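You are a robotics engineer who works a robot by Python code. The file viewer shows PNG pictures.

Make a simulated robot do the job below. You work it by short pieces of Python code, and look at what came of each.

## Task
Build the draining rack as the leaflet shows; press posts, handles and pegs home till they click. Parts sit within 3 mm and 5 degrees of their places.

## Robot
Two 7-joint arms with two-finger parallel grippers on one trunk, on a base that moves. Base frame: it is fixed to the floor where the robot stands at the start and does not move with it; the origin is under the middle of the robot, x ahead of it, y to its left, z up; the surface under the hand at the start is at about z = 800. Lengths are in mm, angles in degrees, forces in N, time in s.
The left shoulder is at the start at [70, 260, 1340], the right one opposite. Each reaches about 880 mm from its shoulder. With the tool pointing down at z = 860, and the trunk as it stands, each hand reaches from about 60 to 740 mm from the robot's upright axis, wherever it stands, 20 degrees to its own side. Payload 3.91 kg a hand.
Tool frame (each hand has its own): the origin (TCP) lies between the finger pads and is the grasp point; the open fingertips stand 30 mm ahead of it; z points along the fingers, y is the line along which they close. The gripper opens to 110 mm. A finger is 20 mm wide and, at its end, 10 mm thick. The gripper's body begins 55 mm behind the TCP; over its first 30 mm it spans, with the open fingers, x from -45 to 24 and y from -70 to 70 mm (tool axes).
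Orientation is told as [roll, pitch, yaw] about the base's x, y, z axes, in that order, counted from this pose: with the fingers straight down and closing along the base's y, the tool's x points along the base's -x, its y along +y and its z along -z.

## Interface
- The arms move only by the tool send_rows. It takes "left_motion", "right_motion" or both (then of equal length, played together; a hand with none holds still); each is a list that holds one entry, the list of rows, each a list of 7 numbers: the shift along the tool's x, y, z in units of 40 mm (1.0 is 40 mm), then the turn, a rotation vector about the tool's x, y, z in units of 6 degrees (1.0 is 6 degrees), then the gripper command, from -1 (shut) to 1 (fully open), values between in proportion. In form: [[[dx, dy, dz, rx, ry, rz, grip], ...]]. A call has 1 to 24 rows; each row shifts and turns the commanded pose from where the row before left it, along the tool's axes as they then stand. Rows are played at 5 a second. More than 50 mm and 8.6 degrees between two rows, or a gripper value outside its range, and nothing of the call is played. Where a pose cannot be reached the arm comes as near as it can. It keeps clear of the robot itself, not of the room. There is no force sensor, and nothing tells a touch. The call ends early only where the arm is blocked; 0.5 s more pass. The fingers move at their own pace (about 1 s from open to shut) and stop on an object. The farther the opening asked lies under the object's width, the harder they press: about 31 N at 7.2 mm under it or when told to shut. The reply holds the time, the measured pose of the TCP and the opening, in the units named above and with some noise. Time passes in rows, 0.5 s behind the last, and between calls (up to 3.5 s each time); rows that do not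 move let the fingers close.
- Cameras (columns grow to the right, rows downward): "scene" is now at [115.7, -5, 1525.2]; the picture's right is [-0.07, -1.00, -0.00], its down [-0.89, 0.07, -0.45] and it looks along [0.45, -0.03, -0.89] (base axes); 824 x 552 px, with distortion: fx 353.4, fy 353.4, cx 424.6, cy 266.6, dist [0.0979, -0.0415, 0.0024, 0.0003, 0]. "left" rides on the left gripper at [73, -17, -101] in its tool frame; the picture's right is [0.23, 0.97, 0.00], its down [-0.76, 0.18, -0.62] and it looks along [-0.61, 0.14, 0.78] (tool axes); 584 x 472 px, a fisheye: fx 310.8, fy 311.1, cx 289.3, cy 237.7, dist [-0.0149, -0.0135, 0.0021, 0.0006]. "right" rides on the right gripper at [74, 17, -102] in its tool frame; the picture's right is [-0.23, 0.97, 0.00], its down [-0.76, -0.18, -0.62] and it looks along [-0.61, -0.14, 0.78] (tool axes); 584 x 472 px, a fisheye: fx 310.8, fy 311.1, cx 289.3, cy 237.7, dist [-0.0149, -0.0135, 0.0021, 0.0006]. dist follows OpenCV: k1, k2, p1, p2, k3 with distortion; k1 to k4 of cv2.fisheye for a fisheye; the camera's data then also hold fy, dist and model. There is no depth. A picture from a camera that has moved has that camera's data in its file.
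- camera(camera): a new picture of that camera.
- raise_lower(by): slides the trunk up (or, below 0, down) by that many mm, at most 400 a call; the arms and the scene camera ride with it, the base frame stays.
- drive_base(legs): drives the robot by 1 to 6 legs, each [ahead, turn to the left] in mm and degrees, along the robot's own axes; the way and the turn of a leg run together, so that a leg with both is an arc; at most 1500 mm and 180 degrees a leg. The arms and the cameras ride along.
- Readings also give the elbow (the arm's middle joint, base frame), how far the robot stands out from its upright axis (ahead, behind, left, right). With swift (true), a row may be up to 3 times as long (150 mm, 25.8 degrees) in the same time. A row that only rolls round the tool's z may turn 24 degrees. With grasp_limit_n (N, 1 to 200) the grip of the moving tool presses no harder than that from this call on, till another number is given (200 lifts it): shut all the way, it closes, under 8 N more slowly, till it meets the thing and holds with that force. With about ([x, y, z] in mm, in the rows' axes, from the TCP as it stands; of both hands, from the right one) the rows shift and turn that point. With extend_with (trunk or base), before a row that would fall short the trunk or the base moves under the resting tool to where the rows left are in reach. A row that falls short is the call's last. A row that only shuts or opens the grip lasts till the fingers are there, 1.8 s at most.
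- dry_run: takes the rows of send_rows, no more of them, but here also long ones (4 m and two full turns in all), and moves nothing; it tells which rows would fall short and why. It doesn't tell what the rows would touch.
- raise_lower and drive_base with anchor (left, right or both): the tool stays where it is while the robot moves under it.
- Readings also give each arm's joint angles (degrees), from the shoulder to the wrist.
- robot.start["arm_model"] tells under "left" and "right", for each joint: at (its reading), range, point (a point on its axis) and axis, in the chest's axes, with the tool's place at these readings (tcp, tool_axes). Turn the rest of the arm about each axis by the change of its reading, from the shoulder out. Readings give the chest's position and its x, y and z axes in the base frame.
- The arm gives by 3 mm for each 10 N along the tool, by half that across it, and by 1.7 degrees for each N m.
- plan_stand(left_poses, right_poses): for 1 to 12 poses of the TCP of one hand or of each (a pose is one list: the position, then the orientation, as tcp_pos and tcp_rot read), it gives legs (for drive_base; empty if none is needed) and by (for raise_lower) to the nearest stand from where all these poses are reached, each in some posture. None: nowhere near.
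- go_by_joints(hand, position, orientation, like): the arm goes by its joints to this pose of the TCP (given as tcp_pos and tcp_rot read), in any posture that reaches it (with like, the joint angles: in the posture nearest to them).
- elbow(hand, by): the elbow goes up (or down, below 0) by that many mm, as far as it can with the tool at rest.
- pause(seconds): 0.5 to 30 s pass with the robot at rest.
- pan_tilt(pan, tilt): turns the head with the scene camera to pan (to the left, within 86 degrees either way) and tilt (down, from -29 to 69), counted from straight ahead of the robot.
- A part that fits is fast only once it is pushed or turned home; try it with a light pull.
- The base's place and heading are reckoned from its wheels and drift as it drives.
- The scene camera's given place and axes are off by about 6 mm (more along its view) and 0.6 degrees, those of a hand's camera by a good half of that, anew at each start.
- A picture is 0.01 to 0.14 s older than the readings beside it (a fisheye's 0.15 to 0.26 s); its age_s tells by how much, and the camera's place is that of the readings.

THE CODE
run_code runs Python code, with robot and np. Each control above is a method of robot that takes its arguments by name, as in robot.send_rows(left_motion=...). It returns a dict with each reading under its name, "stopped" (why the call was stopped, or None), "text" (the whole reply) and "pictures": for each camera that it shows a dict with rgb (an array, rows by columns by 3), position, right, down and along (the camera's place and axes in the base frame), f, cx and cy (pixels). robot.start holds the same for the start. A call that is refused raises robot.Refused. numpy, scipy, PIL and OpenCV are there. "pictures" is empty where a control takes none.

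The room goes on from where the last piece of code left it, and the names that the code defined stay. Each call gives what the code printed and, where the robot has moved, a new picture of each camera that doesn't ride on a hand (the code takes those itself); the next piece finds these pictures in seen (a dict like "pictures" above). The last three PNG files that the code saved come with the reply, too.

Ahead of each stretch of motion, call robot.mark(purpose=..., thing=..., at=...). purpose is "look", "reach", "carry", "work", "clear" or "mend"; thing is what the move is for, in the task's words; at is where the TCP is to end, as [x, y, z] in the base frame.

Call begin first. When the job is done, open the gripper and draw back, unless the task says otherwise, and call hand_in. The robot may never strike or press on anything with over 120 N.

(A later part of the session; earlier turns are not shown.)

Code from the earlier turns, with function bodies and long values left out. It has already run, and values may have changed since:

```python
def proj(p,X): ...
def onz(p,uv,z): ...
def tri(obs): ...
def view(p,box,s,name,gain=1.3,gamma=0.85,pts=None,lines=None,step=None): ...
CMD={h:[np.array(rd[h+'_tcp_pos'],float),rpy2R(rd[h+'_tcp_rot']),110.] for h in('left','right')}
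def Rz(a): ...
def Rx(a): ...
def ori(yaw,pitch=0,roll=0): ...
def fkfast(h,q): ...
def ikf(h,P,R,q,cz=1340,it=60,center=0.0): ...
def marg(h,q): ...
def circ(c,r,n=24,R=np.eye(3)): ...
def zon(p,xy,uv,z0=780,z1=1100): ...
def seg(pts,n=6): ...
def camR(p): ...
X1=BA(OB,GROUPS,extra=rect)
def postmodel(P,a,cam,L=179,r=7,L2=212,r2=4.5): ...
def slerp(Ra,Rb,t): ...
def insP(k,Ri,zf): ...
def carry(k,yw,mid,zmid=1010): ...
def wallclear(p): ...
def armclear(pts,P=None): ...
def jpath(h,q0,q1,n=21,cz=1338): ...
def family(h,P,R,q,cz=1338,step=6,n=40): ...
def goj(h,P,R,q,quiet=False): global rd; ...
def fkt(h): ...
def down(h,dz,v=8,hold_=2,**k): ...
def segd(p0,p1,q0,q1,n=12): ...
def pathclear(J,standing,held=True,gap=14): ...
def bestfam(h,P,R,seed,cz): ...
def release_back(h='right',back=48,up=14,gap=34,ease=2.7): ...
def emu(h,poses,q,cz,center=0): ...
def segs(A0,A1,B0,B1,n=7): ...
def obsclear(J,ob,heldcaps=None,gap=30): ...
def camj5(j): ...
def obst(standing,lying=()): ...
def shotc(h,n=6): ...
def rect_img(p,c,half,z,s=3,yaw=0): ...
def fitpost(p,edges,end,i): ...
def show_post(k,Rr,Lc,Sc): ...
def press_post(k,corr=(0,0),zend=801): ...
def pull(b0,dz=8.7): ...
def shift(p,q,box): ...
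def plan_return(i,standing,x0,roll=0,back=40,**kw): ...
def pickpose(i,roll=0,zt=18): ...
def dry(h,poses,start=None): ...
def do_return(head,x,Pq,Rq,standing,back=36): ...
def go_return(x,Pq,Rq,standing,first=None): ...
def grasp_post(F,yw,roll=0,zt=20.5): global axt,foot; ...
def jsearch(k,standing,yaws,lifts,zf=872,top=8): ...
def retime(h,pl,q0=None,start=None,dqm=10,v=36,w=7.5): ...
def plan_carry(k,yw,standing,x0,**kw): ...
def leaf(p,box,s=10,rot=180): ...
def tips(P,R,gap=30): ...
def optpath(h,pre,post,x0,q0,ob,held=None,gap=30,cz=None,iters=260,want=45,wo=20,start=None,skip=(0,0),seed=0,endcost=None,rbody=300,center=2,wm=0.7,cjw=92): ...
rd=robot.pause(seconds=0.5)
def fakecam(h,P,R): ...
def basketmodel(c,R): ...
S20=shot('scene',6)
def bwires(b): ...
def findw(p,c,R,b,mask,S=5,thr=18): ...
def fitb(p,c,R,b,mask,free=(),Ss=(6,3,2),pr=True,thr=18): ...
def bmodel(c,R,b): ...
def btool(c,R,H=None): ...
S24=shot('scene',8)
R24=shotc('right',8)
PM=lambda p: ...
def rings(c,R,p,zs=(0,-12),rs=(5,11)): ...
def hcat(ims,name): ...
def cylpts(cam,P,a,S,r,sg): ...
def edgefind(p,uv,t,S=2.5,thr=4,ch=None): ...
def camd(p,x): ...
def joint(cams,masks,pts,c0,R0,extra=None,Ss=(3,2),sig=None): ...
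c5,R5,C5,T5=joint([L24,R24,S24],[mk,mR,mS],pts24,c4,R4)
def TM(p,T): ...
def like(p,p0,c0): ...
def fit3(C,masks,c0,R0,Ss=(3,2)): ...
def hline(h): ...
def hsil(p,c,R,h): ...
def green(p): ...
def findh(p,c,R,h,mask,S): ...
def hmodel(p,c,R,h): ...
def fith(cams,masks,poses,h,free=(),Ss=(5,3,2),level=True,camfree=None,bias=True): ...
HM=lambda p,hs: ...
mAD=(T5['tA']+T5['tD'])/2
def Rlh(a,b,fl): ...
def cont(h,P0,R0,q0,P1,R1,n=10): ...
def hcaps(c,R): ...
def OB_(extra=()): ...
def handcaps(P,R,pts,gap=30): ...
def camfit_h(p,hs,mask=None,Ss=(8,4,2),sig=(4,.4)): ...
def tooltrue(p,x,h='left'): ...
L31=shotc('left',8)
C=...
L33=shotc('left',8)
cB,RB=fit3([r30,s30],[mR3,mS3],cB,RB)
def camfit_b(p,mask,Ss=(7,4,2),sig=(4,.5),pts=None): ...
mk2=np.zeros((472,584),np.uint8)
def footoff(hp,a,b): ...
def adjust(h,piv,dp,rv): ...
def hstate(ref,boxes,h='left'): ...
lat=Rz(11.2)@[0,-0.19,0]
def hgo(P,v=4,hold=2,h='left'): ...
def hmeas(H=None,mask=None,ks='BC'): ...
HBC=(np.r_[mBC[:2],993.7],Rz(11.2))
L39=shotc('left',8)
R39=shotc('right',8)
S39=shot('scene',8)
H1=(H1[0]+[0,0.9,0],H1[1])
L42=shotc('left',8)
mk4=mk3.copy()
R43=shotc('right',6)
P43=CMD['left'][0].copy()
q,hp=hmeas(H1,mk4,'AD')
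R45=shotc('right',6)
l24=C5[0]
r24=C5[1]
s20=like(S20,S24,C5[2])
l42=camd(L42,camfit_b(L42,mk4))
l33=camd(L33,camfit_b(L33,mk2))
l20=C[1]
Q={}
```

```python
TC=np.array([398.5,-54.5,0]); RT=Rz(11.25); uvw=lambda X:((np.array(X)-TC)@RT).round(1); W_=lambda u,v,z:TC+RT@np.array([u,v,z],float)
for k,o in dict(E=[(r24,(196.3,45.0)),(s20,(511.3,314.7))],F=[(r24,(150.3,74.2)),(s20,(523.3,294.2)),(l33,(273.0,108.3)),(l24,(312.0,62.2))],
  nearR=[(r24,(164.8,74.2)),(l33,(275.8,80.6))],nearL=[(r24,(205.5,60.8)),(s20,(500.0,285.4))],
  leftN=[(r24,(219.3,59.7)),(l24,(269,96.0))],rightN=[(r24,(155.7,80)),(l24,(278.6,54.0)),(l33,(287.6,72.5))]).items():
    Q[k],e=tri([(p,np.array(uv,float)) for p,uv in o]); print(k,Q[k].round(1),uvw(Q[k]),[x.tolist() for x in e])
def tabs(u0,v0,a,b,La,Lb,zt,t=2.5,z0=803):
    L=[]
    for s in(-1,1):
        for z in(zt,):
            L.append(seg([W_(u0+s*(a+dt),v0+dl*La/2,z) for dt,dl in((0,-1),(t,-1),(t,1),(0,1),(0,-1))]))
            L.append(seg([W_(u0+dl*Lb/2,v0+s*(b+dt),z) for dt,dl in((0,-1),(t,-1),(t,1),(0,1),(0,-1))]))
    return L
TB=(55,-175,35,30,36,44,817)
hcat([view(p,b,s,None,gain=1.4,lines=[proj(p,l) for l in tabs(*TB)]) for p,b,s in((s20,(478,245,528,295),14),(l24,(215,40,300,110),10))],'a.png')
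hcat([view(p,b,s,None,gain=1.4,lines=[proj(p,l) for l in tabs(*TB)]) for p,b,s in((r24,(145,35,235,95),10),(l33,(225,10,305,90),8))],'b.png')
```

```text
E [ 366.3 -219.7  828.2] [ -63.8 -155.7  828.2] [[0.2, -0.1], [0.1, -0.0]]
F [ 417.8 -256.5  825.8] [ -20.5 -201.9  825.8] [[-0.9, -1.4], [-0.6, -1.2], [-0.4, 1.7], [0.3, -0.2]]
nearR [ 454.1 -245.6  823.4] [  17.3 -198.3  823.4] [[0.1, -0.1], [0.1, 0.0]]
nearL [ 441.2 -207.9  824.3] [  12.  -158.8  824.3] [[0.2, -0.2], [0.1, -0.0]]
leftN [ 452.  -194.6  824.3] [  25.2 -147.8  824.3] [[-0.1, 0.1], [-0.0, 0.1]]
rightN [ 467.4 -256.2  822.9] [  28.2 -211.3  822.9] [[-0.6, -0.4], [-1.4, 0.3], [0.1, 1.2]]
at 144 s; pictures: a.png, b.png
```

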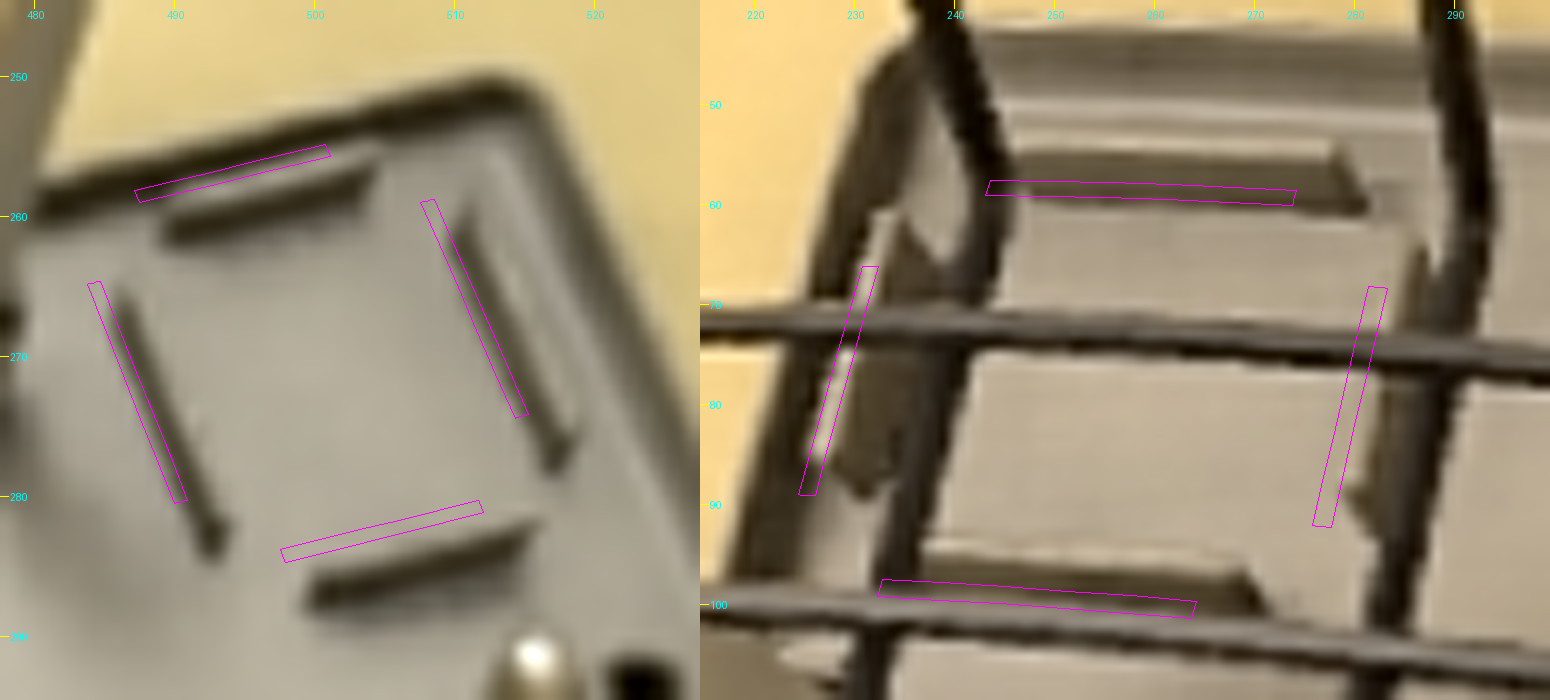

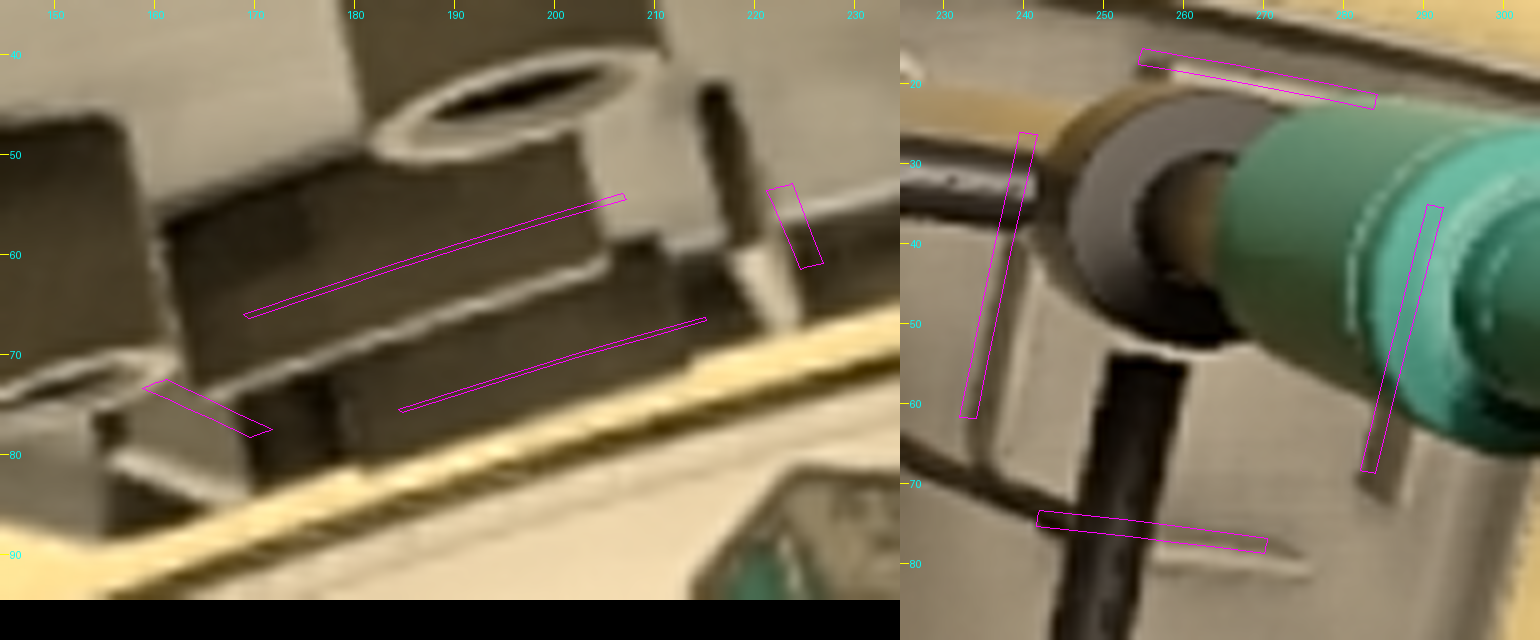

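```python
HAND='right'; HAD=(np.r_[mAD[:2],993.7],Rz(11.25))
def obst(standing,lying=()):
    o=[(np.r_[X1[k][:2],806],np.r_[X1[k][:2],1010],7) for k in standing]
    for t in np.linspace(0,1,12): o.append((np.array([650,-40,800])+t*np.array([125,25,265]),np.array([722,-447,800])+t*np.array([135,27,265]),12))
    return o
def pegc(xy,top): return [(np.r_[xy[:2],810],np.r_[xy[:2],top-7],9)]
def boxc(c,R,hx,hy,top):
    C_=[np.r_[c[:2],0]+R@[sx*hx,sy*hy,0] for sx,sy in((-1,-1),(1,-1),(1,1),(-1,1))]; o=[]
    for i in range(4):
        o.append((C_[i]+[0,0,802],C_[i]+[0,0,top-2],2))
        for z in(top-2,top-25,top-50): o.append((C_[i]+[0,0,z],C_[(i+1)%4]+[0,0,z],2))
    return o
cup0=(np.array([631.5,17.5,799]),Rz(4.5)); cupT=W_(50.5,-179,806)
divc=lambda a,b:[(a-[0,0,z],b-[0,0,z],2) for z in(2,20,40,60)]
def OB_(extra=()):
    o=obst('ABCD')+hcaps(*HBC)+hcaps(*HAD)
    for s in(-1,1): o+=[(cB+RB@[75*s,-115,-6],cB+RB@[75*s,115,-6],4),(cB+RB@[-75,115*s,-6],cB+RB@[75,115*s,-6],4),(cB+RB@[-63,103*s,-46],cB+RB@[63,103*s,-46],3),(cB+RB@[63*s,-103,-46],cB+RB@[63*s,103,-46],3)]
    for x in(-32,0,32): o.append((cB+RB@[x,-103,-46],cB+RB@[x,103,-46],3))
    for s in(-1,1):
        for t in(-1,1): o.append((cB+RB@[75*s,115*t,-6],cB+RB@[75*s,115*t,-5],11))
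    for e in extra: o+=e
    return o
Epos=W_(-61,-156,825); Fpos=W_(-20.5,-202,825)
oP1,oP2,oE,oF=pegc(Q['P1'],906.5),pegc(Q['P2'],906.5),pegc(Epos,911),pegc(Fpos,911); oCup=boxc(*cup0,28.5,33.5,891); oDiv=divc(Q['dL'],Q['dR']); oCupT=boxc(cupT,RT,33.5,28.5,898)
print(ori(101,-30)[:,2],ori(101,-30)[:,0])
seeds=[np.array(s,float) for s in([70,10,-100,100,-50,-20,0],[30,20,-50,90,0,-50,60],[50,15,-80,90,-20,-30,-60],[10,25,-30,100,20,-60,80])]
def fam(P,R,ob,gap,cz,pr=True,seeds=seeds):
    out=[]
    for sd in seeds:
        q,e,pts=ikf('right',P,R,sd,cz,it=70,center=15)
        if e<.5 and not any(np.abs(q-o[0]).max()<12 for o in out): out+=family('right',P,R,q,cz,step=8)
    if not out: return None
    rows=[]
    for q,pts in out:
        j=(P,R,pts,q,0); rows.append((min(marg('right',q),(armclear(pts)-20)*0.6,(np.hypot(*pts[3][:2])-300)*.5 if pts[3][2]<cz-150 else 99),q,pts,j))
    b=max(rows,key=lambda r:r[0]); return round(b[0]),b[1].round(0).astype(int).tolist(),'wall',round(armclear(b[2])),'obs',round(obsclear([b[3]],ob,None,gap)[0]),'cj',round(camj5(b[3])),'elb',b[2][3].round(0).tolist()
for cz in(1414,1340):
  print('CZ',cz)
  for lean in(30,40):
    for az in(105,120,140): print(' P2',lean,az,fam(np.r_[Q['P2'][:2],885],ori(az,-lean),OB_([oP1,oCup,oDiv]),30,cz)); print(' P1',lean,az,fam(np.r_[Q['P1'][:2],885],ori(az,-lean),OB_([oCup,oDiv]),30,cz))
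    for az in(60,80,100): print(' E ',lean,az,fam(np.r_[Epos[:2],889],ori(az,-lean),OB_(),30,cz)); print(' F ',lean,az,fam(np.r_[Fpos[:2],889],ori(az,-lean),OB_([oE]),30,cz))
  for lean in(15,25):
    print(' cup pick',lean,fam(np.r_[cup0[0][:2],888],ori(4.5,-lean),OB_([oDiv]),85,cz)); print(' cup place',lean,fam(np.r_[cupT[:2],895],ori(101.25,-lean),OB_([oE,oF]),80,cz))
    print(' div pick',lean,fam(np.r_[543,5,924],ori(191,-lean),OB_(),75,cz)); print(' div place',lean,fam(np.r_[cupT[:2],932],ori(101.25,-lean),OB_([oE,oF]),70,cz))
```

```text
[-0.1   0.49 -0.87] [ 0.17 -0.85 -0.5 ]
CZ 1414
 P2 30 105 (38, [66, 15, -108, 47, -46, 27, 22], 'wall', 148, 'obs', 10, 'cj', 186, 'elb', [407.0, -332.0, 1254.0])
 P1 30 105 (34, [65, 11, -106, 49, -45, 22, 27], 'wall', 174, 'obs', -4, 'cj', 184, 'elb', [408.0, -305.0, 1248.0])
 P2 30 120 (27, [67, 5, -120, 29, -50, 44, 7], 'wall', 209, 'obs', 24, 'cj', 189, 'elb', [413.0, -268.0, 1252.0])
 P1 30 120 (26, [67, 3, -118, 35, -48, 38, 14], 'wall', 227, 'obs', 2, 'cj', 188, 'elb', [414.0, -250.0, 1254.0])
 P2 30 140 None
 P1 30 140 None
 E  30 60 (18, [0, 33, -18, 108, -66, -39, 37], 'wall', 52, 'obs', 0, 'cj', 153, 'elb', [97.0, -456.0, 1090.0])
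 F  30 60 (12, [5, 31, -12, 99, -72, -35, 32], 'wall', 51, 'obs', 18, 'cj', 155, 'elb', [129.0, -450.0, 1091.0])
 E  30 80 (7, [7, 33, -20, 102, -77, -31, 26], 'wall', 42, 'obs', 5, 'cj', 157, 'elb', [138.0, -457.0, 1097.0])
 F  30 80 (5, [14, 34, -20, 91, -78, -26, 20], 'wall', 28, 'obs', 16, 'cj', 159, 'elb', [174.0, -464.0, 1111.0])
 E  30 100 (1, [17, 35, -30, 95, -83, -23, 14], 'wall', 27, 'obs', 13, 'cj', 161, 'elb', [188.0, -462.0, 1115.0])
 F  30 100 (-2, [24, 35, -31, 82, -83, -19, 6], 'wall', 17, 'obs', 19, 'cj', 164, 'elb', [222.0, -467.0, 1134.0])
 P2 40 105 (36, [64, 15, -111, 39, -40, 42, 22], 'wall', 154, 'obs', 21, 'cj', 187, 'elb', [402.0, -327.0, 1242.0])
 P1 40 105 (35, [64, 12, -111, 45, -37, 35, 28], 'wall', 171, 'obs', -8, 'cj', 185, 'elb', [404.0, -309.0, 1241.0])
 P2 40 120 (13, [64, 3, -134, 20, -31, 66, 19], 'wall', 209, 'obs', 23, 'cj', 183, 'elb', [401.0, -257.0, 1229.0])
 P1 40 120 (20, [64, -1, -127, 22, -38, 59, 17], 'wall', 249, 'obs', 5, 'cj', 186, 'elb', [402.0, -230.0, 1233.0])
 P2 40 140 None
 P1 40 140 None
 E  40 60 (25, [-7, 32, -12, 106, -58, -28, 25], 'wall', 61, 'obs', -2, 'cj', 159, 'elb', [62.0, -454.0, 1088.0])
 F  40 60 (18, [0, 30, -6, 96, -66, -25, 22], 'wall', 60, 'obs', 18, 'cj', 160, 'elb', [101.0, -447.0, 1085.0])
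 E  40 80 (10, [3, 32, -14, 98, -74, -21, 16], 'wall', 48, 'obs', 2, 'cj', 163, 'elb', [116.0, -456.0, 1092.0])
 F  40 80 (7, [11, 33, -14, 86, -77, -17, 11], 'wall', 34, 'obs', 14, 'cj', 166, 'elb', [158.0, -462.0, 1105.0])
 E  40 100 (1, [16, 36, -29, 89, -80, -12, 6], 'wall', 22, 'obs', 10, 'cj', 169, 'elb', [182.0, -469.0, 1118.0])
 F  40 100 (-4, [24, 36, -31, 75, -82, -7, -2], 'wall', 14, 'obs', 16, 'cj', 172, 'elb', [223.0, -470.0, 1137.0])
 cup pick 15 (10, [48, -13, -42, 29, -27, -58, 62], 'wall', 292, 'obs', 14, 'cj', 150, 'elb', [356.0, -153.0, 1189.0])
 cup place 15 (21, [76, 30, -126, 86, -36, 2, 45], 'wall', 59, 'obs', 10, 'cj', 177, 'elb', [397.0, -425.0, 1316.0])
 div pick 15 (0, [41, -22, -22, 38, 28, -99, 172], 'wall', 316, 'obs', 44, 'cj', 171, 'elb', [319.0, -107.0, 1173.0])
 div place 15 (18, [82, 31, -128, 92, -37, 2, 49], 'wall', 51, 'obs', 21, 'cj', 177, 'elb', [402.0, -432.0, 1349.0])
 cup pick 25 (16, [49, -7, -66, 41, -33, -50, 88], 'wall', 274, 'obs', 11, 'cj', 169, 'elb', [361.0, -189.0, 1182.0])
 cup place 25 (15, [48, 35, -70, 76, -66, -6, 17], 'wall', 45, 'obs', 9, 'cj', 173, 'elb', [319.0, -455.0, 1205.0])
 div pick 25 None
 div place 25 (11, [83, 33, -134, 90, -24, 12, 47], 'wall', 39, 'obs', 23, 'cj', 180, 'elb', [395.0, -446.0, 1352.0])
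CZ 1340
 P2 30 105 (38, [75, 22, -109, 65, -46, 24, 32], 'wall', 104, 'obs', 10, 'cj', 184, 'elb', [416.0, -375.0, 1236.0])
 P1 30 105 (38, [74, 17, -108, 67, -46, 19, 38], 'wall', 132, 'obs', -4, 'cj', 182, 'elb', [423.0, -345.0, 1229.0])
 P2 30 120 (31, [76, 15, -113, 53, -53, 34, 14], 'wall', 143, 'obs', 24, 'cj', 188, 'elb', [428.0, -332.0, 1238.0])
 P1 30 120 (32, [77, 11, -115, 57, -48, 31, 24], 'wall', 169, 'obs', 2, 'cj', 186, 'elb', [434.0, -305.0, 1241.0])
 P2 30 140 (19, [76, 2, -128, 32, -62, 52, -12], 'wall', 227, 'obs', 19, 'cj', 190, 'elb', [433.0, -246.0, 1230.0])
 P1 30 140 (22, [77, -1, -125, 38, -58, 48, -2], 'wall', 245, 'obs', 19, 'cj', 190, 'elb', [433.0, -228.0, 1236.0])
 E  30 60 (-1, [7, 37, -20, 122, -80, -37, 61], 'wall', 19, 'obs', 0, 'cj', 163, 'elb', [136.0, -481.0, 1039.0])
 F  30 60 (-10, [12, 39, -18, 112, -79, -31, 54], 'wall', 3, 'obs', 18, 'cj', 164, 'elb', [161.0, -492.0, 1054.0])
 E  30 80 (-13, [15, 41, -27, 116, -82, -25, 46], 'wall', -2, 'obs', 5, 'cj', 165, 'elb', [173.0, -496.0, 1061.0])
 F  30 80 (-21, [20, 42, -26, 105, -82, -20, 38], 'wall', -15, 'obs', 16, 'cj', 167, 'elb', [197.0, -503.0, 1078.0])
 E  30 100 (-16, [87, 42, -142, 114, -15, -2, 48], 'wall', -6, 'obs', 13, 'cj', 176, 'elb', [362.0, -499.0, 1299.0])
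 F  30 100 (-18, [89, 43, -143, 105, -16, 9, 45], 'wall', -10, 'obs', 19, 'cj', 179, 'elb', [360.0, -503.0, 1311.0])
 P2 40 105 (40, [72, 23, -107, 59, -43, 34, 28], 'wall', 99, 'obs', 21, 'cj', 185, 'elb', [408.0, -382.0, 1219.0])
 P1 40 105 (41, [70, 19, -104, 63, -43, 28, 33], 'wall', 122, 'obs', -8, 'cj', 184, 'elb', [413.0, -358.0, 1210.0])
 P2 40 120 (30, [74, 13, -117, 43, -50, 50, 11], 'wall', 156, 'obs', 23, 'cj', 188, 'elb', [427.0, -319.0, 1224.0])
 P1 40 120 (33, [73, 10, -112, 47, -50, 43, 16], 'wall', 176, 'obs', 5, 'cj', 188, 'elb', [428.0, -299.0, 1220.0])
 P2 40 140 (1, [74, 0, -146, 26, -39, 76, 4], 'wall', 229, 'obs', 16, 'cj', 182, 'elb', [427.0, -240.0, 1213.0])
 P1 40 140 (6, [74, -4, -141, 28, -43, 71, 6], 'wall', 263, 'obs', 22, 'cj', 184, 'elb', [425.0, -211.0, 1215.0])
 E  40 60 (11, [-3, 34, -7, 120, -73, -30, 44], 'wall', 44, 'obs', -2, 'cj', 162, 'elb', [82.0, -468.0, 1022.0])
 F  40 60 (4, [3, 32, -1, 110, -80, -27, 40], 'wall', 44, 'obs', 18, 'cj', 163, 'elb', [117.0, -460.0, 1021.0])
 E  40 80 (-1, [6, 37, -14, 112, -81, -18, 34], 'wall', 19, 'obs', 2, 'cj', 167, 'elb', [133.0, -482.0, 1039.0])
 F  40 80 (-8, [13, 38, -13, 101, -83, -14, 28], 'wall', 6, 'obs', 14, 'cj', 169, 'elb', [168.0, -488.0, 1053.0])
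 E  40 100 (-23, [85, 45, -144, 110, -7, 9, 43], 'wall', -18, 'obs', 10, 'cj', 179, 'elb', [348.0, -513.0, 1289.0])
 F  40 100 (-23, [87, 45, -145, 100, -7, 20, 43], 'wall', -18, 'obs', 16, 'cj', 181, 'elb', [350.0, -513.0, 1299.0])
 cup pick 15 (14, [56, -9, -50, 38, -58, -58, 96], 'wall', 280, 'obs', 14, 'cj', 170, 'elb', [388.0, -175.0, 1152.0])
 cup place 15 (15, [88, 31, -131, 97, -37, 3, 52], 'wall', 46, 'obs', 10, 'cj', 177, 'elb', [404.0, -437.0, 1310.0])
 div pick 15 (3, [87, -20, -142, 45, -54, 44, -26], 'wall', 312, 'obs', 55, 'cj', 190, 'elb', [417.0, -113.0, 1295.0])
 div place 15 (14, [94, 32, -133, 102, -37, 4, 56], 'wall', 43, 'obs', 21, 'cj', 178, 'elb', [404.0, -440.0, 1344.0])
 cup pick 25 (20, [57, -3, -69, 53, -55, -53, 111], 'wall', 263, 'obs', 11, 'cj', 179, 'elb', [393.0, -210.0, 1147.0])
 cup place 25 (7, [89, 34, -136, 95, -25, 12, 50], 'wall', 32, 'obs', 9, 'cj', 179, 'elb', [395.0, -453.0, 1310.0])
 div pick 25 (0, [49, -23, -24, 34, 34, -115, 167], 'wall', 318, 'obs', 41, 'cj', 158, 'elb', [349.0, -100.0, 1138.0])
 div place 25 (4, [95, 35, -138, 100, -25, 13, 52], 'wall', 27, 'obs', 23, 'cj', 179, 'elb', [394.0, -458.0, 1343.0])
at 144 s; pictures: none, as the robot has not moved
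```

```python
def boxl(x0,x1,y0,y1,z0,z1):
    L=[seg([(x0,y0,z),(x1,y0,z),(x1,y1,z),(x0,y1,z),(x0,y0,z)],8) for z in(z0,z1)]
    return L+[seg([(x,y,z0),(x,y,z1)]) for x in(x0,x1) for y in(y0,y1)]
Pr,Rr=CMD['right'][:2]
GM=boxl(-24,24,-70,70,-55,-108)+boxl(-45,-24,-22,22,-62,-104)+boxl(-10,10,16,26,30,-55)+boxl(-10,10,-16,-26,30,-55)+[circ((0,0,z),r) for z,r in((-115,32),(-150,40))]
hcat([view(l24,(390,20,584,190),4.5,None,gain=1.5,lines=[proj(l24,l@Rr.T+Pr) for l in GM]),view(l42,(335,200,440,330),6,None,gain=1.5,lines=[proj(l42,l@Rr.T+Pr) for l in GM])],'a.png')
Pl,Rl_=L31['tp'],L31['tR']; s=like(S39,S24,C5[2]); Pl,Rl_=L39['tp']+[2.5,2,0],L39['tR']
GL=GM[:12]+GM[-2:]+boxl(60,100,-37,3,-95,-135)
q_=np.array([70.7,24.5,-121.6,102.7,-57.3,-3.4,-96.8]); pts=fkfast('left',q_)[2]+[0,0,1415]; print(((pts-Pl)@Rl_).round(0))
view(s,(220,170,380,380),6,'b.png',gain=2.0,lines=[proj(s,l@Rl_.T+Pl) for l in GL]+[proj(s,circ(pts[5],58,R=camR(s)))])
view(R39,(430,60,584,330),5,'c.png',gain=2.0,lines=[proj(like(R39,R24,C5[1]),l@Rl_.T+Pl) for l in GL])
```

```text
[[ -29.  422. -386.]
 [-101.  414. -389.]
 [-135.  306. -396.]
 [-191.   45. -395.]
 [  -1.   -2. -267.]
 [  -1.    3. -190.]
 [  -1.    3. -135.]]
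at 144 s; pictures: a.png, b.png, c.png
```

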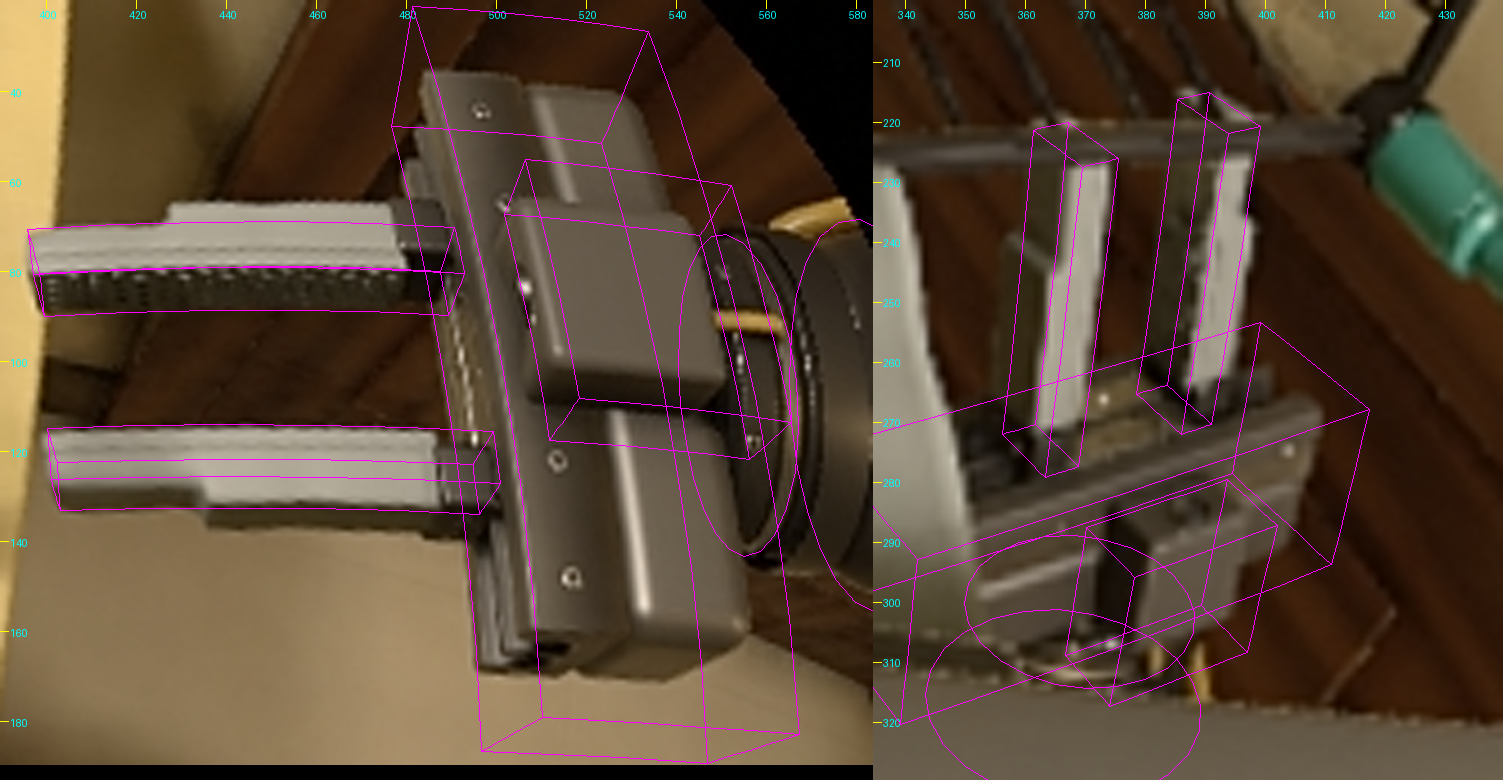

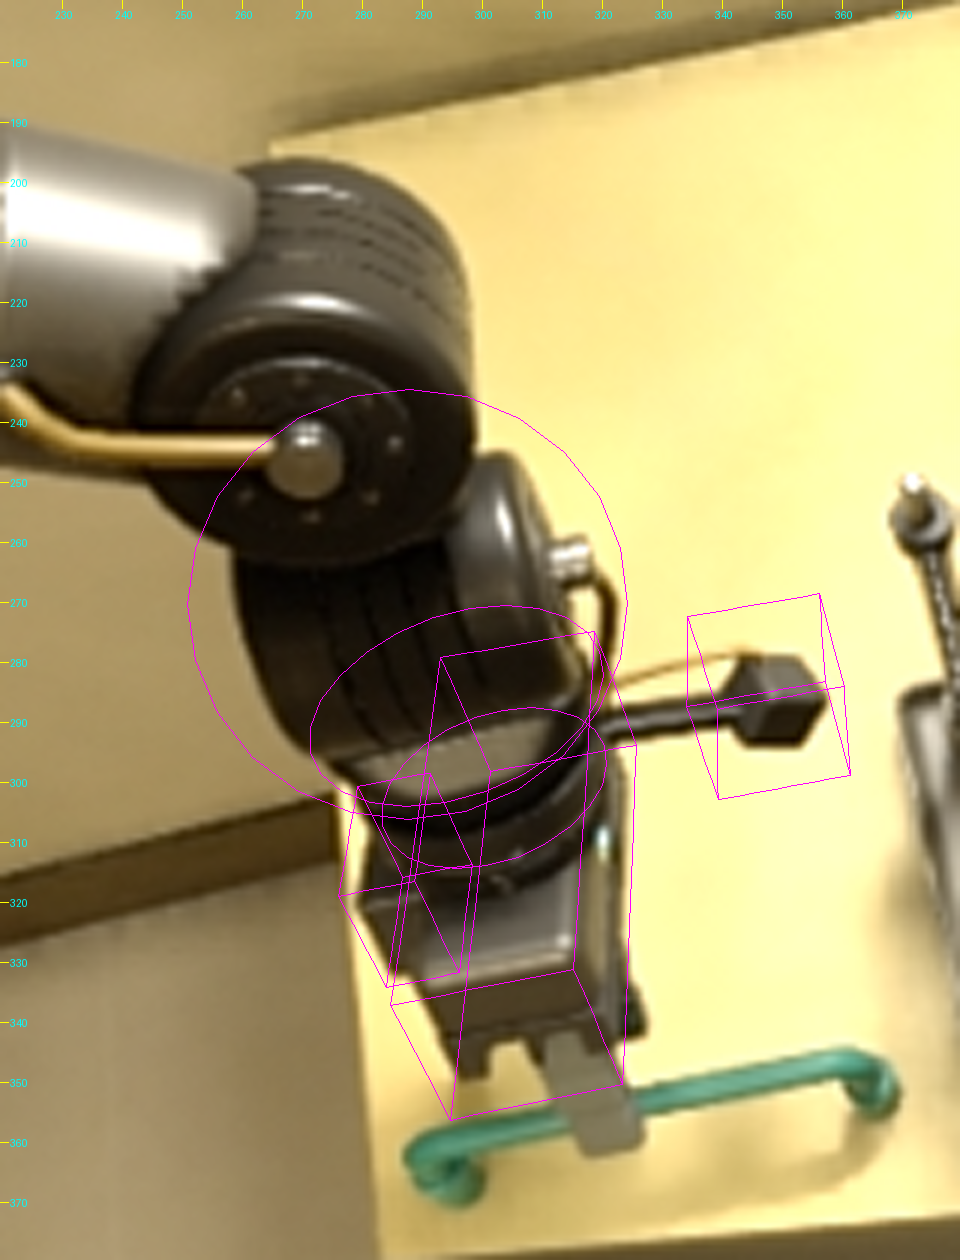

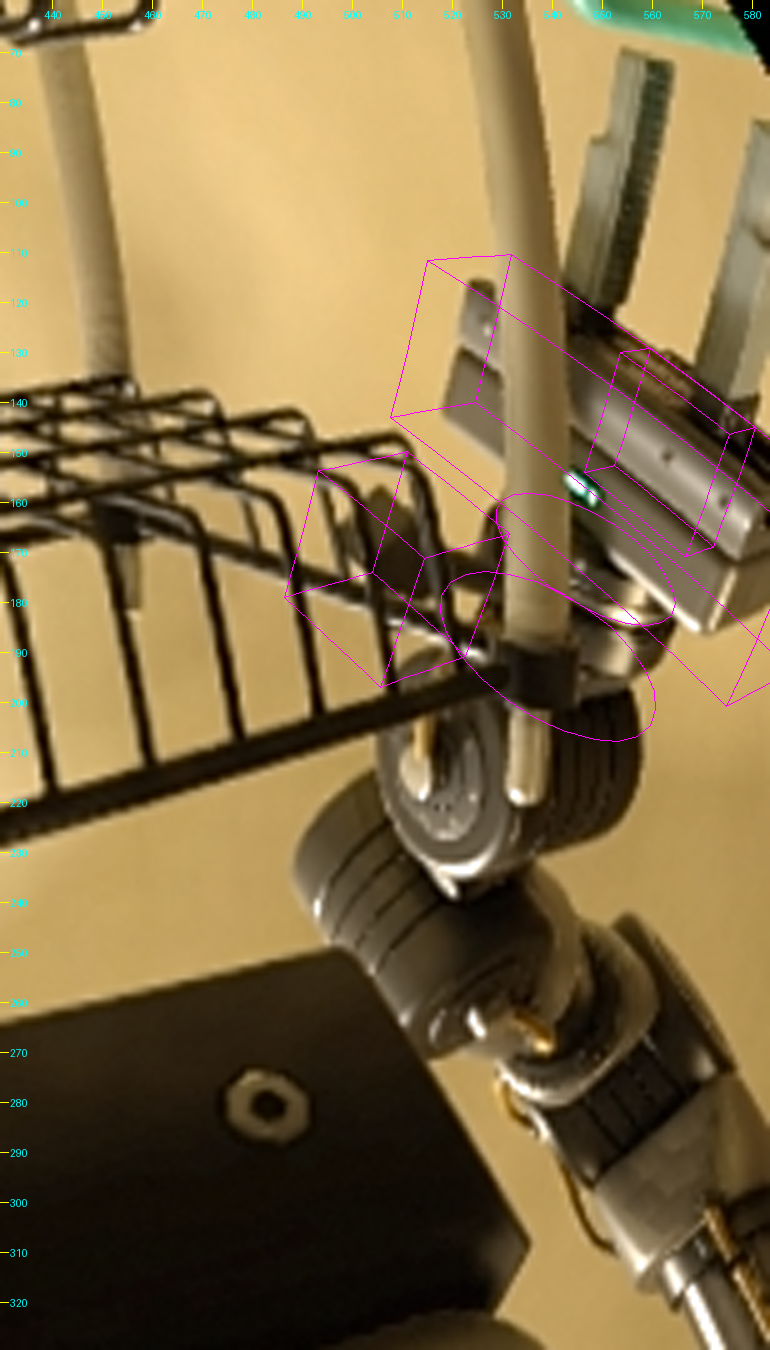

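```python
_oc={}
def opts(ob):
    k=id(ob)
    if k not in _oc or _oc[k][2] is not ob:
        P=[];r=[]
        for a,b,rr in ob:
            n=max(2,int(np.linalg.norm(np.array(b)-a)/(5 if rr<12 else 20))+1); P.append(np.linspace(a,b,n)); r+=[rr]*n
        _oc[k]=(np.vstack(P),np.array(r,float),ob)
    return _oc[k][:2]
def sdb(X,c,h):
    d=np.abs(X-c)-h; return np.linalg.norm(np.maximum(d,0),axis=1)+np.minimum(d.max(1),0)
def sdc(X,a,b):
    t=np.clip((X-a)@(b-a)/max((b-a)@(b-a),1e-9),0,1); return np.linalg.norm(X-a-t[:,None]*(b-a),axis=1)
def parts(j,ob,held,gap):
    X0,r=opts(ob); P,R,pts=j[:3]; X=(X0-P)@R; g=gap/2; sy=19 if HAND=='right' else -19; Xa=X.copy(); Xa[:,1]=np.abs(Xa[:,1])
    D=dict(fing=np.minimum(sdb(Xa,[0,g+5,15],[10,5,15]),sdb(Xa,[0,g+7.5,-28],[10,7.5,28])),body=sdb(X,[0,0,-80],[24,59,25]),servo=sdb(X,[-34,0,-81],[11,19,20]),cam=np.minimum(np.linalg.norm(X-[82,sy,-113],axis=1)-22,sdc(X,np.array([82,sy,-113.]),np.array([30,7,-122.]))-10),
      fl=sdc(X,np.array([0,0,-125.]),np.array([0,0,-150.]))-38,wr=np.minimum(sdc(X0,pts[5],pts[4])-60,sdc(X0,pts[4],pts[3])-62))
    if held: D['held']=np.min([sdc(X,a,b)-rr for a,b,rr in held],0)
    return {k:(v-r).min() for k,v in D.items()}
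def obsclear(J,ob,heldcaps=None,gap=30): return np.array([min(parts(j,ob,heldcaps,gap).values()) for j in J])
def fam(P,R,ob,gap,cz,seeds=seeds):
    out=[]
    for sd in seeds:
        q,e,pts=ikf('right',P,R,sd,cz,it=70,center=15)
        if e<.5 and not any(np.abs(q-o[0]).max()<12 for o in out): out+=family('right',P,R,q,cz,step=6)
    if not out: return None
    rows=[(min(marg('right',q),(armclear(pts)-20)*0.6,(np.hypot(*pts[3][:2])-300)*.5 if pts[3][2]<cz-150 else 99),q,pts) for q,pts in out]; s=''
    for nm,f in(('lo',lambda q:q[2]>-60),('hi',lambda q:q[2]<=-60)):
        rr=[r for r in rows if f(r[1])]
        if rr: b=max(rr,key=lambda r:r[0]); s+=f' {nm} {b[0]:.0f} {b[1].round(0).astype(int).tolist()} w{armclear(b[2]):.0f}'
    pa=parts((P,R,b[2]),ob,None,gap); k=min(pa,key=pa.get); pb=dict(pa); pb.pop('fing'); k2=min(pb,key=pb.get)
    return f"fing {pa['fing']:.0f} {k2} {pb[k2]:.0f} |"+s
seeds.append(np.array([85,38,-135,105,-20,0,45.]))
for cz in(1428,):
  for lean in(22,30,40,50):
    for az in(90,110,125,140): print(' P1',lean,az,fam(np.r_[Q['P1'][:2],890],ori(az,-lean),OB_([oCup,oDiv]),30,cz))
    for az in(45,65,85,105,120): print(' E ',lean,az,fam(np.r_[Epos[:2],894],ori(az,-lean),OB_(),24,cz))
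```

```text
P1 22 90 fing 38 wr -2 | lo 18 [48, 11, -58, 49, -66, -22, 16] w184 hi 36 [63, 13, -99, 57, -48, 2, 41] w163
 P1 22 110 fing 37 body 13 | lo 19 [40, -4, 3, 36, -65, -73, -46] w246 hi 30 [66, 7, -107, 46, -51, 17, 22] w201
 P1 22 125 fing 32 body 21 | lo 3 [58, -17, 51, 8, 64, -50, 169] w281 hi 23 [69, 0, -124, 38, -46, 32, 15] w239
 P1 22 140 fing 27 body 27 | hi 11 [67, -8, -136, 23, -48, 47, 1] w276
 E  22 45 fing 8 body 2 | lo 19 [3, 32, -25, 110, -65, -52, 56] w55 hi 3 [73, 35, -144, 113, -4, -39, 95] w30
 E  22 65 fing 7 servo 10 | lo 11 [8, 34, -27, 106, -73, -43, 43] w42 hi 1 [75, 35, -146, 110, -4, -27, 77] w27
 E  22 85 fing 8 servo 11 | lo 4 [13, 34, -30, 101, -80, -36, 29] w35 hi 3 [76, 35, -144, 107, -10, -16, 60] w27
 E  22 105 fing 14 servo 16 | lo 1 [22, 35, -39, 96, -83, -29, 16] w25 hi 7 [76, 34, -139, 103, -19, -6, 43] w31
 E  22 120 fing 19 servo 17 | lo 0 [31, 36, -53, 93, -81, -22, 7] w21 hi 11 [75, 33, -135, 100, -27, -1, 30] w38
 P1 30 90 fing 35 body -4 | lo 21 [48, 13, -59, 49, -63, -12, 13] w169 hi 39 [60, 16, -96, 57, -44, 8, 37] w146
 P1 30 110 fing 33 body 13 | hi 31 [67, 8, -115, 44, -41, 30, 26] w195
 P1 30 125 fing 28 body 22 | hi 20 [66, -3, -127, 24, -46, 48, 10] w261
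 P1 30 140 None
 E  30 45 fing 8 body 11 | lo 29 [-7, 29, -16, 110, -55, -47, 39] w78 hi -7 [68, 40, -144, 112, 12, -38, 79] w9
 E  30 65 fing 7 servo 16 | lo 16 [0, 32, -17, 105, -68, -37, 31] w57 hi -9 [71, 40, -145, 109, 6, -23, 67] w6
 E  30 85 fing 5 servo 21 | lo 7 [9, 34, -24, 99, -77, -28, 21] w38 hi -4 [75, 38, -146, 104, 0, -9, 55] w13
 E  30 105 fing 11 servo 26 | lo 1 [19, 34, -33, 91, -83, -22, 8] w29 hi 2 [77, 35, -145, 100, -8, 3, 41] w27
 E  30 120 fing 16 servo 28 | lo 1 [29, 36, -47, 87, -83, -15, -1] w23 hi 8 [75, 34, -137, 96, -21, 10, 27] w33
 P1 40 90 fing 32 body -4 | lo 23 [46, 14, -57, 45, -61, -1, 7] w164 hi 42 [59, 19, -101, 56, -33, 19, 38] w133
 P1 40 110 fing 30 body 14 | hi 30 [64, 7, -116, 35, -37, 44, 23] w202
 P1 40 125 fing 24 body 24 | hi 6 [62, -3, -141, 17, -20, 68, 30] w259
 P1 40 140 None
 E  40 45 fing 8 servo 21 | lo 35 [-14, 25, -8, 109, -47, -36, 24] w104 hi -13 [61, 43, -143, 110, 30, -32, 65] w-2
 E  40 65 fing 6 servo 26 | lo 23 [-5, 32, -13, 103, -61, -26, 21] w60 hi -17 [66, 44, -144, 106, 18, -15, 58] w-8
 E  40 85 fing 2 servo 32 | lo 10 [6, 34, -19, 94, -74, -18, 12] w40 hi -13 [71, 42, -144, 100, 8, 1, 49] w-1
 E  40 105 fing 8 servo 38 | lo 3 [19, 35, -32, 84, -81, -10, 1] w24 hi -0 [74, 37, -146, 94, 0, 15, 39] w20
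 E  40 120 fing 13 servo 39 | lo 1 [30, 35, -48, 78, -83, -4, -8] w25 hi 7 [73, 35, -139, 89, -15, 24, 25] w31
 P1 50 90 fing 30 body -4 | lo 24 [47, 13, -59, 36, -60, 14, 1] w170 hi 42 [57, 19, -102, 52, -25, 31, 37] w131
 P1 50 110 fing 28 body 16 | hi 23 [60, 5, -123, 25, -23, 61, 31] w217
 P1 50 125 None
 P1 50 140 None
 E  50 45 fing 9 servo 30 | lo 38 [-18, 21, -1, 106, -46, -24, 14] w123 hi -10 [56, 42, -147, 105, 47, -24, 58] w3
 E  50 65 fing 6 servo 38 | lo 26 [-8, 30, -9, 98, -58, -14, 13] w68 hi -19 [60, 46, -143, 101, 29, -5, 53] w-12
 E  50 85 fing -0 servo 45 | lo 10 [4, 33, -15, 87, -74, -7, 4] w45 hi -13 [67, 42, -147, 95, 20, 12, 49] w-2
 E  50 105 fing 5 servo 51 | lo 2 [20, 35, -33, 76, -81, 1, -7] w23 hi -3 [70, 38, -144, 88, 6, 28, 38] w14
 E  50 120 fing 11 servo 51 | lo 5 [36, 36, -59, 69, -79, 13, -14] w31 hi 7 [69, 35, -138, 82, -11, 37, 24] w32
at 144 s; pictures: none, as the robot has not moved
```

```python
dmid=(Q['dL']+Q['dR'])/2; dyaw=np.degrees(np.arctan2(*(Q['dL']-Q['dR'])[1::-1]))-90; print(dmid,dyaw,uvw(dmid))
seeds+=[np.array(s,float) for s in([80,-10,-125,50,-60,35,-30],[50,-5,-60,45,-40,-55,90])]
for cz in(1414,1360):
  print('CZ',cz)
  for lean in(8,14,20):
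    print(' cup pick',lean,fam(np.r_[cup0[0][:2],893],ori(4.5,-lean),OB_([oDiv]),85,cz)); print(' cup place',lean,fam(np.r_[cupT[:2],900],ori(101.25,-lean),OB_([oE,oF]),80,cz))
  for lean in(4,8,12):
    print(' div pick',lean,fam(np.r_[dmid[:2],924],ori(191,-lean),OB_(),75,cz)); print(' div place',lean,fam(np.r_[cupT[:2],932],ori(101.25,-lean),OB_([oE,oF]),70,cz))
```

```text
[543.56   5.   912.59] 11.065219273414684 [153.9  30.1 912.6]
CZ 1414
 cup pick 8 fing 16 servo 47 | lo 4 [51, -19, -26, 17, -13, -63, 39] w306
 cup place 8 fing 11 servo 20 | lo 2 [44, 29, -59, 79, -82, -32, 24] w80 hi 28 [75, 29, -119, 87, -47, -6, 46] w66
 cup pick 14 fing 15 cam 39 | lo 10 [48, -13, -40, 29, -28, -60, 61] w292
 cup place 14 fing 11 servo 27 | lo 6 [44, 31, -59, 79, -78, -24, 21] w68 hi 22 [76, 30, -124, 87, -39, 0, 45] w57
 cup pick 20 fing 15 cam 33 | lo 14 [48, -9, -53, 37, -33, -55, 77] w281 hi 14 [52, -9, -62, 33, -40, -49, 88] w283
 cup place 20 fing 10 servo 34 | lo 8 [43, 32, -56, 77, -76, -19, 16] w63 hi 18 [78, 31, -129, 86, -30, 7, 44] w51
 div pick 4 fing 69 servo 35 | lo 10 [51, -13, -33, 30, -74, -70, -89] w289 hi 9 [66, -14, -92, 29, -75, -12, -59] w299
 div place 4 fing 21 servo 13 | hi 27 [77, 29, -116, 92, -55, -10, 51] w66
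 div pick 8 fing 68 servo 40 | lo 3 [36, -20, -27, 49, 33, -98, 169] w312 hi 4 [76, -19, -138, 39, -54, 30, -31] w310
 div place 8 fing 22 servo 19 | hi 24 [80, 29, -122, 92, -47, -5, 50] w60
 div pick 12 fing 66 wr 37 | lo 1 [39, -22, -24, 42, 33, -98, 168] w316
 div place 12 fing 23 servo 24 | lo 0 [47, 32, -59, 84, -84, -25, 28] w62 hi 20 [82, 30, -127, 92, -40, -1, 50] w57
CZ 1360
 cup pick 8 fing 16 servo 47 | lo 9 [53, -14, -31, 30, -42, -70, 68] w292 hi 0 [76, -23, -145, 26, -46, 27, 155] w319
 cup place 8 fing 11 servo 20 | hi 22 [83, 30, -123, 96, -47, -4, 53] w57
 cup pick 14 fing 15 cam 39 | lo 13 [54, -10, -45, 36, -51, -62, 86] w283 hi 12 [61, -11, -62, 30, -58, -46, 101] w288
 cup place 14 fing 11 servo 27 | hi 16 [85, 31, -128, 95, -39, 1, 51] w47
 cup pick 20 fing 15 wr 31 | lo 17 [54, -6, -58, 45, -53, -56, 99] w272 hi 17 [56, -6, -62, 44, -54, -53, 102] w273
 cup place 20 fing 10 servo 34 | lo 4 [48, 36, -60, 86, -80, -15, 26] w41 hi 12 [86, 32, -132, 94, -31, 7, 49] w40
 div pick 4 fing 69 servo 35 | lo 7 [37, -16, -39, 61, 47, -108, 163] w302 hi 13 [79, -10, -113, 52, -69, 7, -36] w286
 div place 4 fing 21 servo 13 | hi 23 [86, 29, -120, 100, -55, -6, 57] w59
 div pick 8 fing 68 servo 40 | lo 5 [38, -17, -35, 57, 42, -110, 165] w305 hi 9 [77, -14, -111, 40, -75, 11, -44] w297
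 div place 8 fing 22 servo 19 | hi 20 [89, 30, -126, 100, -48, -3, 56] w54
 div pick 12 fing 66 servo 45 | lo 4 [40, -19, -33, 52, 41, -111, 164] w309 hi 4 [83, -19, -136, 43, -59, 35, -31] w309
 div place 12 fing 23 servo 24 | hi 16 [91, 30, -131, 100, -40, 1, 56] w51
at 144 s; pictures: none, as the robot has not moved
```

```python
import time; t0=time.time()
CZ=1414; HAND='right'; qr=np.array(rd['right_joint angles']); print(qr,CMD['right'][0])
LEAN=33
def pegtcp(xy,top,R): return np.r_[xy[:2],top-42.5]-R[:,2]*10
Rk2=ori(108,-LEAN); Pk2=pegtcp(Q['P2'],906.6,Rk2); print(Pk2)
for az in(100,108,115): print(az,fam(pegtcp(Q['P2'],906.6,ori(az,-LEAN)),ori(az,-LEAN),OB_([oP1,oCup,oDiv]),30,CZ),'\n  P1',fam(pegtcp(Q['P1'],906.6,ori(az,-LEAN)),ori(az,-LEAN),OB_([oCup,oDiv]),30,CZ))
for az in(35,50,65): print(az,'E',fam(pegtcp(Epos,907,ori(az,-LEAN)),ori(az,-LEAN),OB_(),22,CZ),'\n  E+40',fam(pegtcp(Epos,947,ori(az,-LEAN)),ori(az,-LEAN),OB_(),12,CZ),'\n  F',fam(pegtcp(Fpos,907,ori(az,-LEAN)),ori(az,-LEAN),OB_([oE]),22,CZ))
print(time.time()-t0)
```

```text
[-38.3  29.5 -29.8 113.1  17.9   7.9   8.7] [ 273.74 -209.83  931.08]
[ 570.17 -148.12  872.49]
100 fing 34 body 17 | lo 12 [56, 7, -59, 14, -71, 2, -18] w171 hi 40 [63, 17, -106, 45, -42, 28, 25] w142 
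  P1 fing 38 body 7 | lo 18 [37, -5, 18, 35, -65, -71, -48] w218 hi 36 [64, 13, -108, 50, -39, 23, 32] w164
108 fing 32 body 25 | hi 34 [65, 11, -113, 36, -43, 38, 18] w172 
  P1 fing 38 body 14 | hi 32 [65, 9, -115, 43, -39, 33, 27] w189
115 fing 30 body 32 | hi 24 [65, 6, -123, 27, -43, 48, 14] w206 
  P1 fing 36 body 19 | hi 26 [66, 4, -121, 35, -40, 41, 21] w218
35 E fing 10 body 12 | lo 33 [-15, 19, -4, 111, -47, -50, 27] w147 hi -6 [63, 40, -144, 112, 23, -44, 79] w10 
  E+40 fing 15 body 12 | lo 25 [-13, 22, -4, 119, -58, -53, 43] w122 hi -15 [67, 43, -143, 120, 20, -48, 79] w-5 
  F fing 23 body 13 | lo 36 [-6, 27, -10, 104, -48, -44, 35] w84 hi -14 [68, 43, -143, 106, 15, -35, 85] w-4
50 E fing 12 servo 20 | lo 29 [-8, 31, -16, 108, -52, -40, 32] w68 hi -11 [66, 42, -144, 110, 17, -32, 71] w2 
  E+40 fing 16 servo 15 | lo 21 [-6, 31, -12, 115, -63, -42, 43] w62 hi -20 [71, 45, -144, 117, 13, -35, 71] w-14 
  F fing 26 body 21 | lo 25 [-1, 30, -11, 100, -59, -35, 31] w61 hi -17 [70, 44, -144, 103, 12, -22, 75] w-9
65 E fing 9 servo 24 | lo 19 [-2, 33, -17, 104, -63, -32, 27] w52 hi -12 [69, 42, -145, 107, 11, -20, 63] w-0 
  E+40 fing 13 servo 19 | lo 11 [0, 33, -13, 111, -73, -34, 36] w48 hi -21 [74, 45, -145, 114, 7, -22, 64] w-15 
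  F fing 26 body 31 | lo 15 [5, 32, -12, 93, -69, -29, 22] w48 hi -17 [72, 43, -144, 99, 8, -10, 65] w-8
4.746683359146118
at 144 s; pictures: none, as the robot has not moved
```

```python
t0=time.time()
Rk2=ori(102,-LEAN); Pk2=pegtcp(Q['P2'],906.6,Rk2); hov2=Pk2-Rk2[:,2]*52
ob=OB_([oP1,oP2,oCup,oDiv])
Pr,Rr,_=CMD['right']
plA,JA,xA=optpath('right',[],[(hov2-Rk2[:,2]*20,Rk2,32),(hov2,Rk2,32)],[[320,-275,945,15,0,0,0],[470,-290,955,55,0,0,0]],qr,ob,None,gap=32,wo=25,want=50,skip=(0,1),iters=300,center=0,wm=1.5,rbody=330,endcost=lambda j:0.3*max(0,18-marg('right',j[3])))
for j,o in zip(JA,obsclear(JA,ob,None,32)): print(j[0].round(0),j[3].round(0),round(j[4],1),'m',round(marg('right',j[3])),j[2][3].round(0),'w',round(armclear(j[2])),'o',round(o),round(camj5(j)))
print(time.time()-t0)
```

```text
43.6 {'n': 24, 'wall': 51, 'obs': 14, 'marg': 23, 'e': np.float64(0.0), 'cj': 182, 'rb': 439, 'dq': 8, 'qend': array([ 63.,  21., -88.,  46., -60.,  20.,  10.])} [[382.0, -261.0, 868.0, 5.0, 2.0, -3.0, -0.0], [603.0, -181.0, 944.0, 35.0, 25.0, -11.0, 4.0]]
[ 282. -217.  923.] [-36.  30. -29. 110.  17.  10.  11.] 0.0 m 30 [-108. -433. 1127.] w 116 o 36 182
[ 300. -230.  907.] [-33.  30. -29. 105.  16.  12.  13.] 0.0 m 33 [ -91. -437. 1119.] w 109 o 23 182
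[ 325. -245.  888.] [-29.  30. -28.  99.  14.  15.  16.] 0.0 m 37 [ -67. -439. 1109.] w 102 o 20 183
[ 354. -257.  873.] [-24.  30. -28.  93.  11.  17.  18.] 0.0 m 42 [ -41. -439. 1098.] w 96 o 38 184
[ 387. -261.  868.] [-19.  30. -28.  89.   9.  18.  20.] 0.0 m 47 [ -11. -439. 1089.] w 90 o 48 184
[ 421. -255.  873.] [-13.  31. -29.  86.   5.  19.  21.] 0.0 m 53 [  22. -443. 1085.] w 80 o 39 184
[ 453. -246.  882.] [ -8.  31. -31.  83.   1.  20.  23.] 0.0 m 54 [  53. -443. 1082.] w 73 o 45 184
[ 484. -235.  893.] [ -2.  31. -32.  81.  -2.  21.  24.] 0.0 m 54 [  83. -441. 1081.] w 69 o 36 184
[ 514. -223.  904.] [  3.  30. -33.  78.  -5.  21.  25.] 0.0 m 53 [ 114. -437. 1081.] w 67 o 34 184
[ 544. -210.  917.] [  9.  30. -35.  75.  -9.  23.  25.] 0.0 m 53 [ 146. -431. 1084.] w 66 o 26 185
[ 573. -196.  930.] [ 15.  28. -37.  70. -12.  26.  26.] 0.0 m 51 [ 181. -424. 1090.] w 66 o 15 185
[ 600. -183.  943.] [ 22.  27. -40.  62. -17.  32.  26.] 0.0 m 50 [ 222. -414. 1102.] w 69 o 31 186
[ 603. -181.  944.] [ 26.  28. -45.  60. -21.  34.  25.] 0.0 m 51 [ 242. -421. 1117.] w 62 o 32 186
[ 602. -182.  944.] [ 30.  31. -49.  60. -25.  31.  24.] 0.0 m 54 [ 258. -432. 1133.] w 54 o 28 186
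[ 600. -182.  944.] [ 34.  32. -53.  61. -30.  29.  23.] 0.0 m 54 [ 274. -440. 1149.] w 51 o 23 186
[ 598. -183.  943.] [ 39.  33. -58.  61. -34.  27.  22.] 0.0 m 50 [ 290. -444. 1166.] w 54 o 19 186
[ 596. -184.  943.] [ 43.  33. -62.  60. -39.  26.  20.] 0.0 m 45 [ 307. -444. 1182.] w 58 o 15 186
[ 593. -184.  942.] [ 48.  33. -67.  59. -43.  24.  19.] 0.0 m 41 [ 324. -441. 1198.] w 58 o 15 186
[ 589. -185.  940.] [ 52.  32. -71.  58. -48.  23.  17.] 0.0 m 36 [ 341. -434. 1213.] w 62 o 17 186
[ 586. -186.  939.] [ 56.  30. -76.  56. -52.  22.  16.] 0.0 m 32 [ 358. -423. 1228.] w 69 o 18 185
[ 583. -186.  937.] [ 60.  28. -80.  53. -57.  21.  14.] 0.0 m 27 [ 374. -408. 1241.] w 80 o 18 185
[ 579. -187.  934.] [ 63.  25. -85.  50. -60.  20.  12.] 0.0 m 24 [ 389. -389. 1254.] w 96 o 19 185
[ 577. -182.  926.] [ 64.  22. -88.  48. -61.  20.  11.] 0.0 m 23 [ 395. -374. 1254.] w 110 o 14 185
[ 576. -176.  916.] [ 63.  21. -88.  46. -60.  20.  10.] 0.0 m 24 [ 395. -365. 1249.] w 118 o 10 186
36.406450510025024
at 144 s; pictures: none, as the robot has not moved
```

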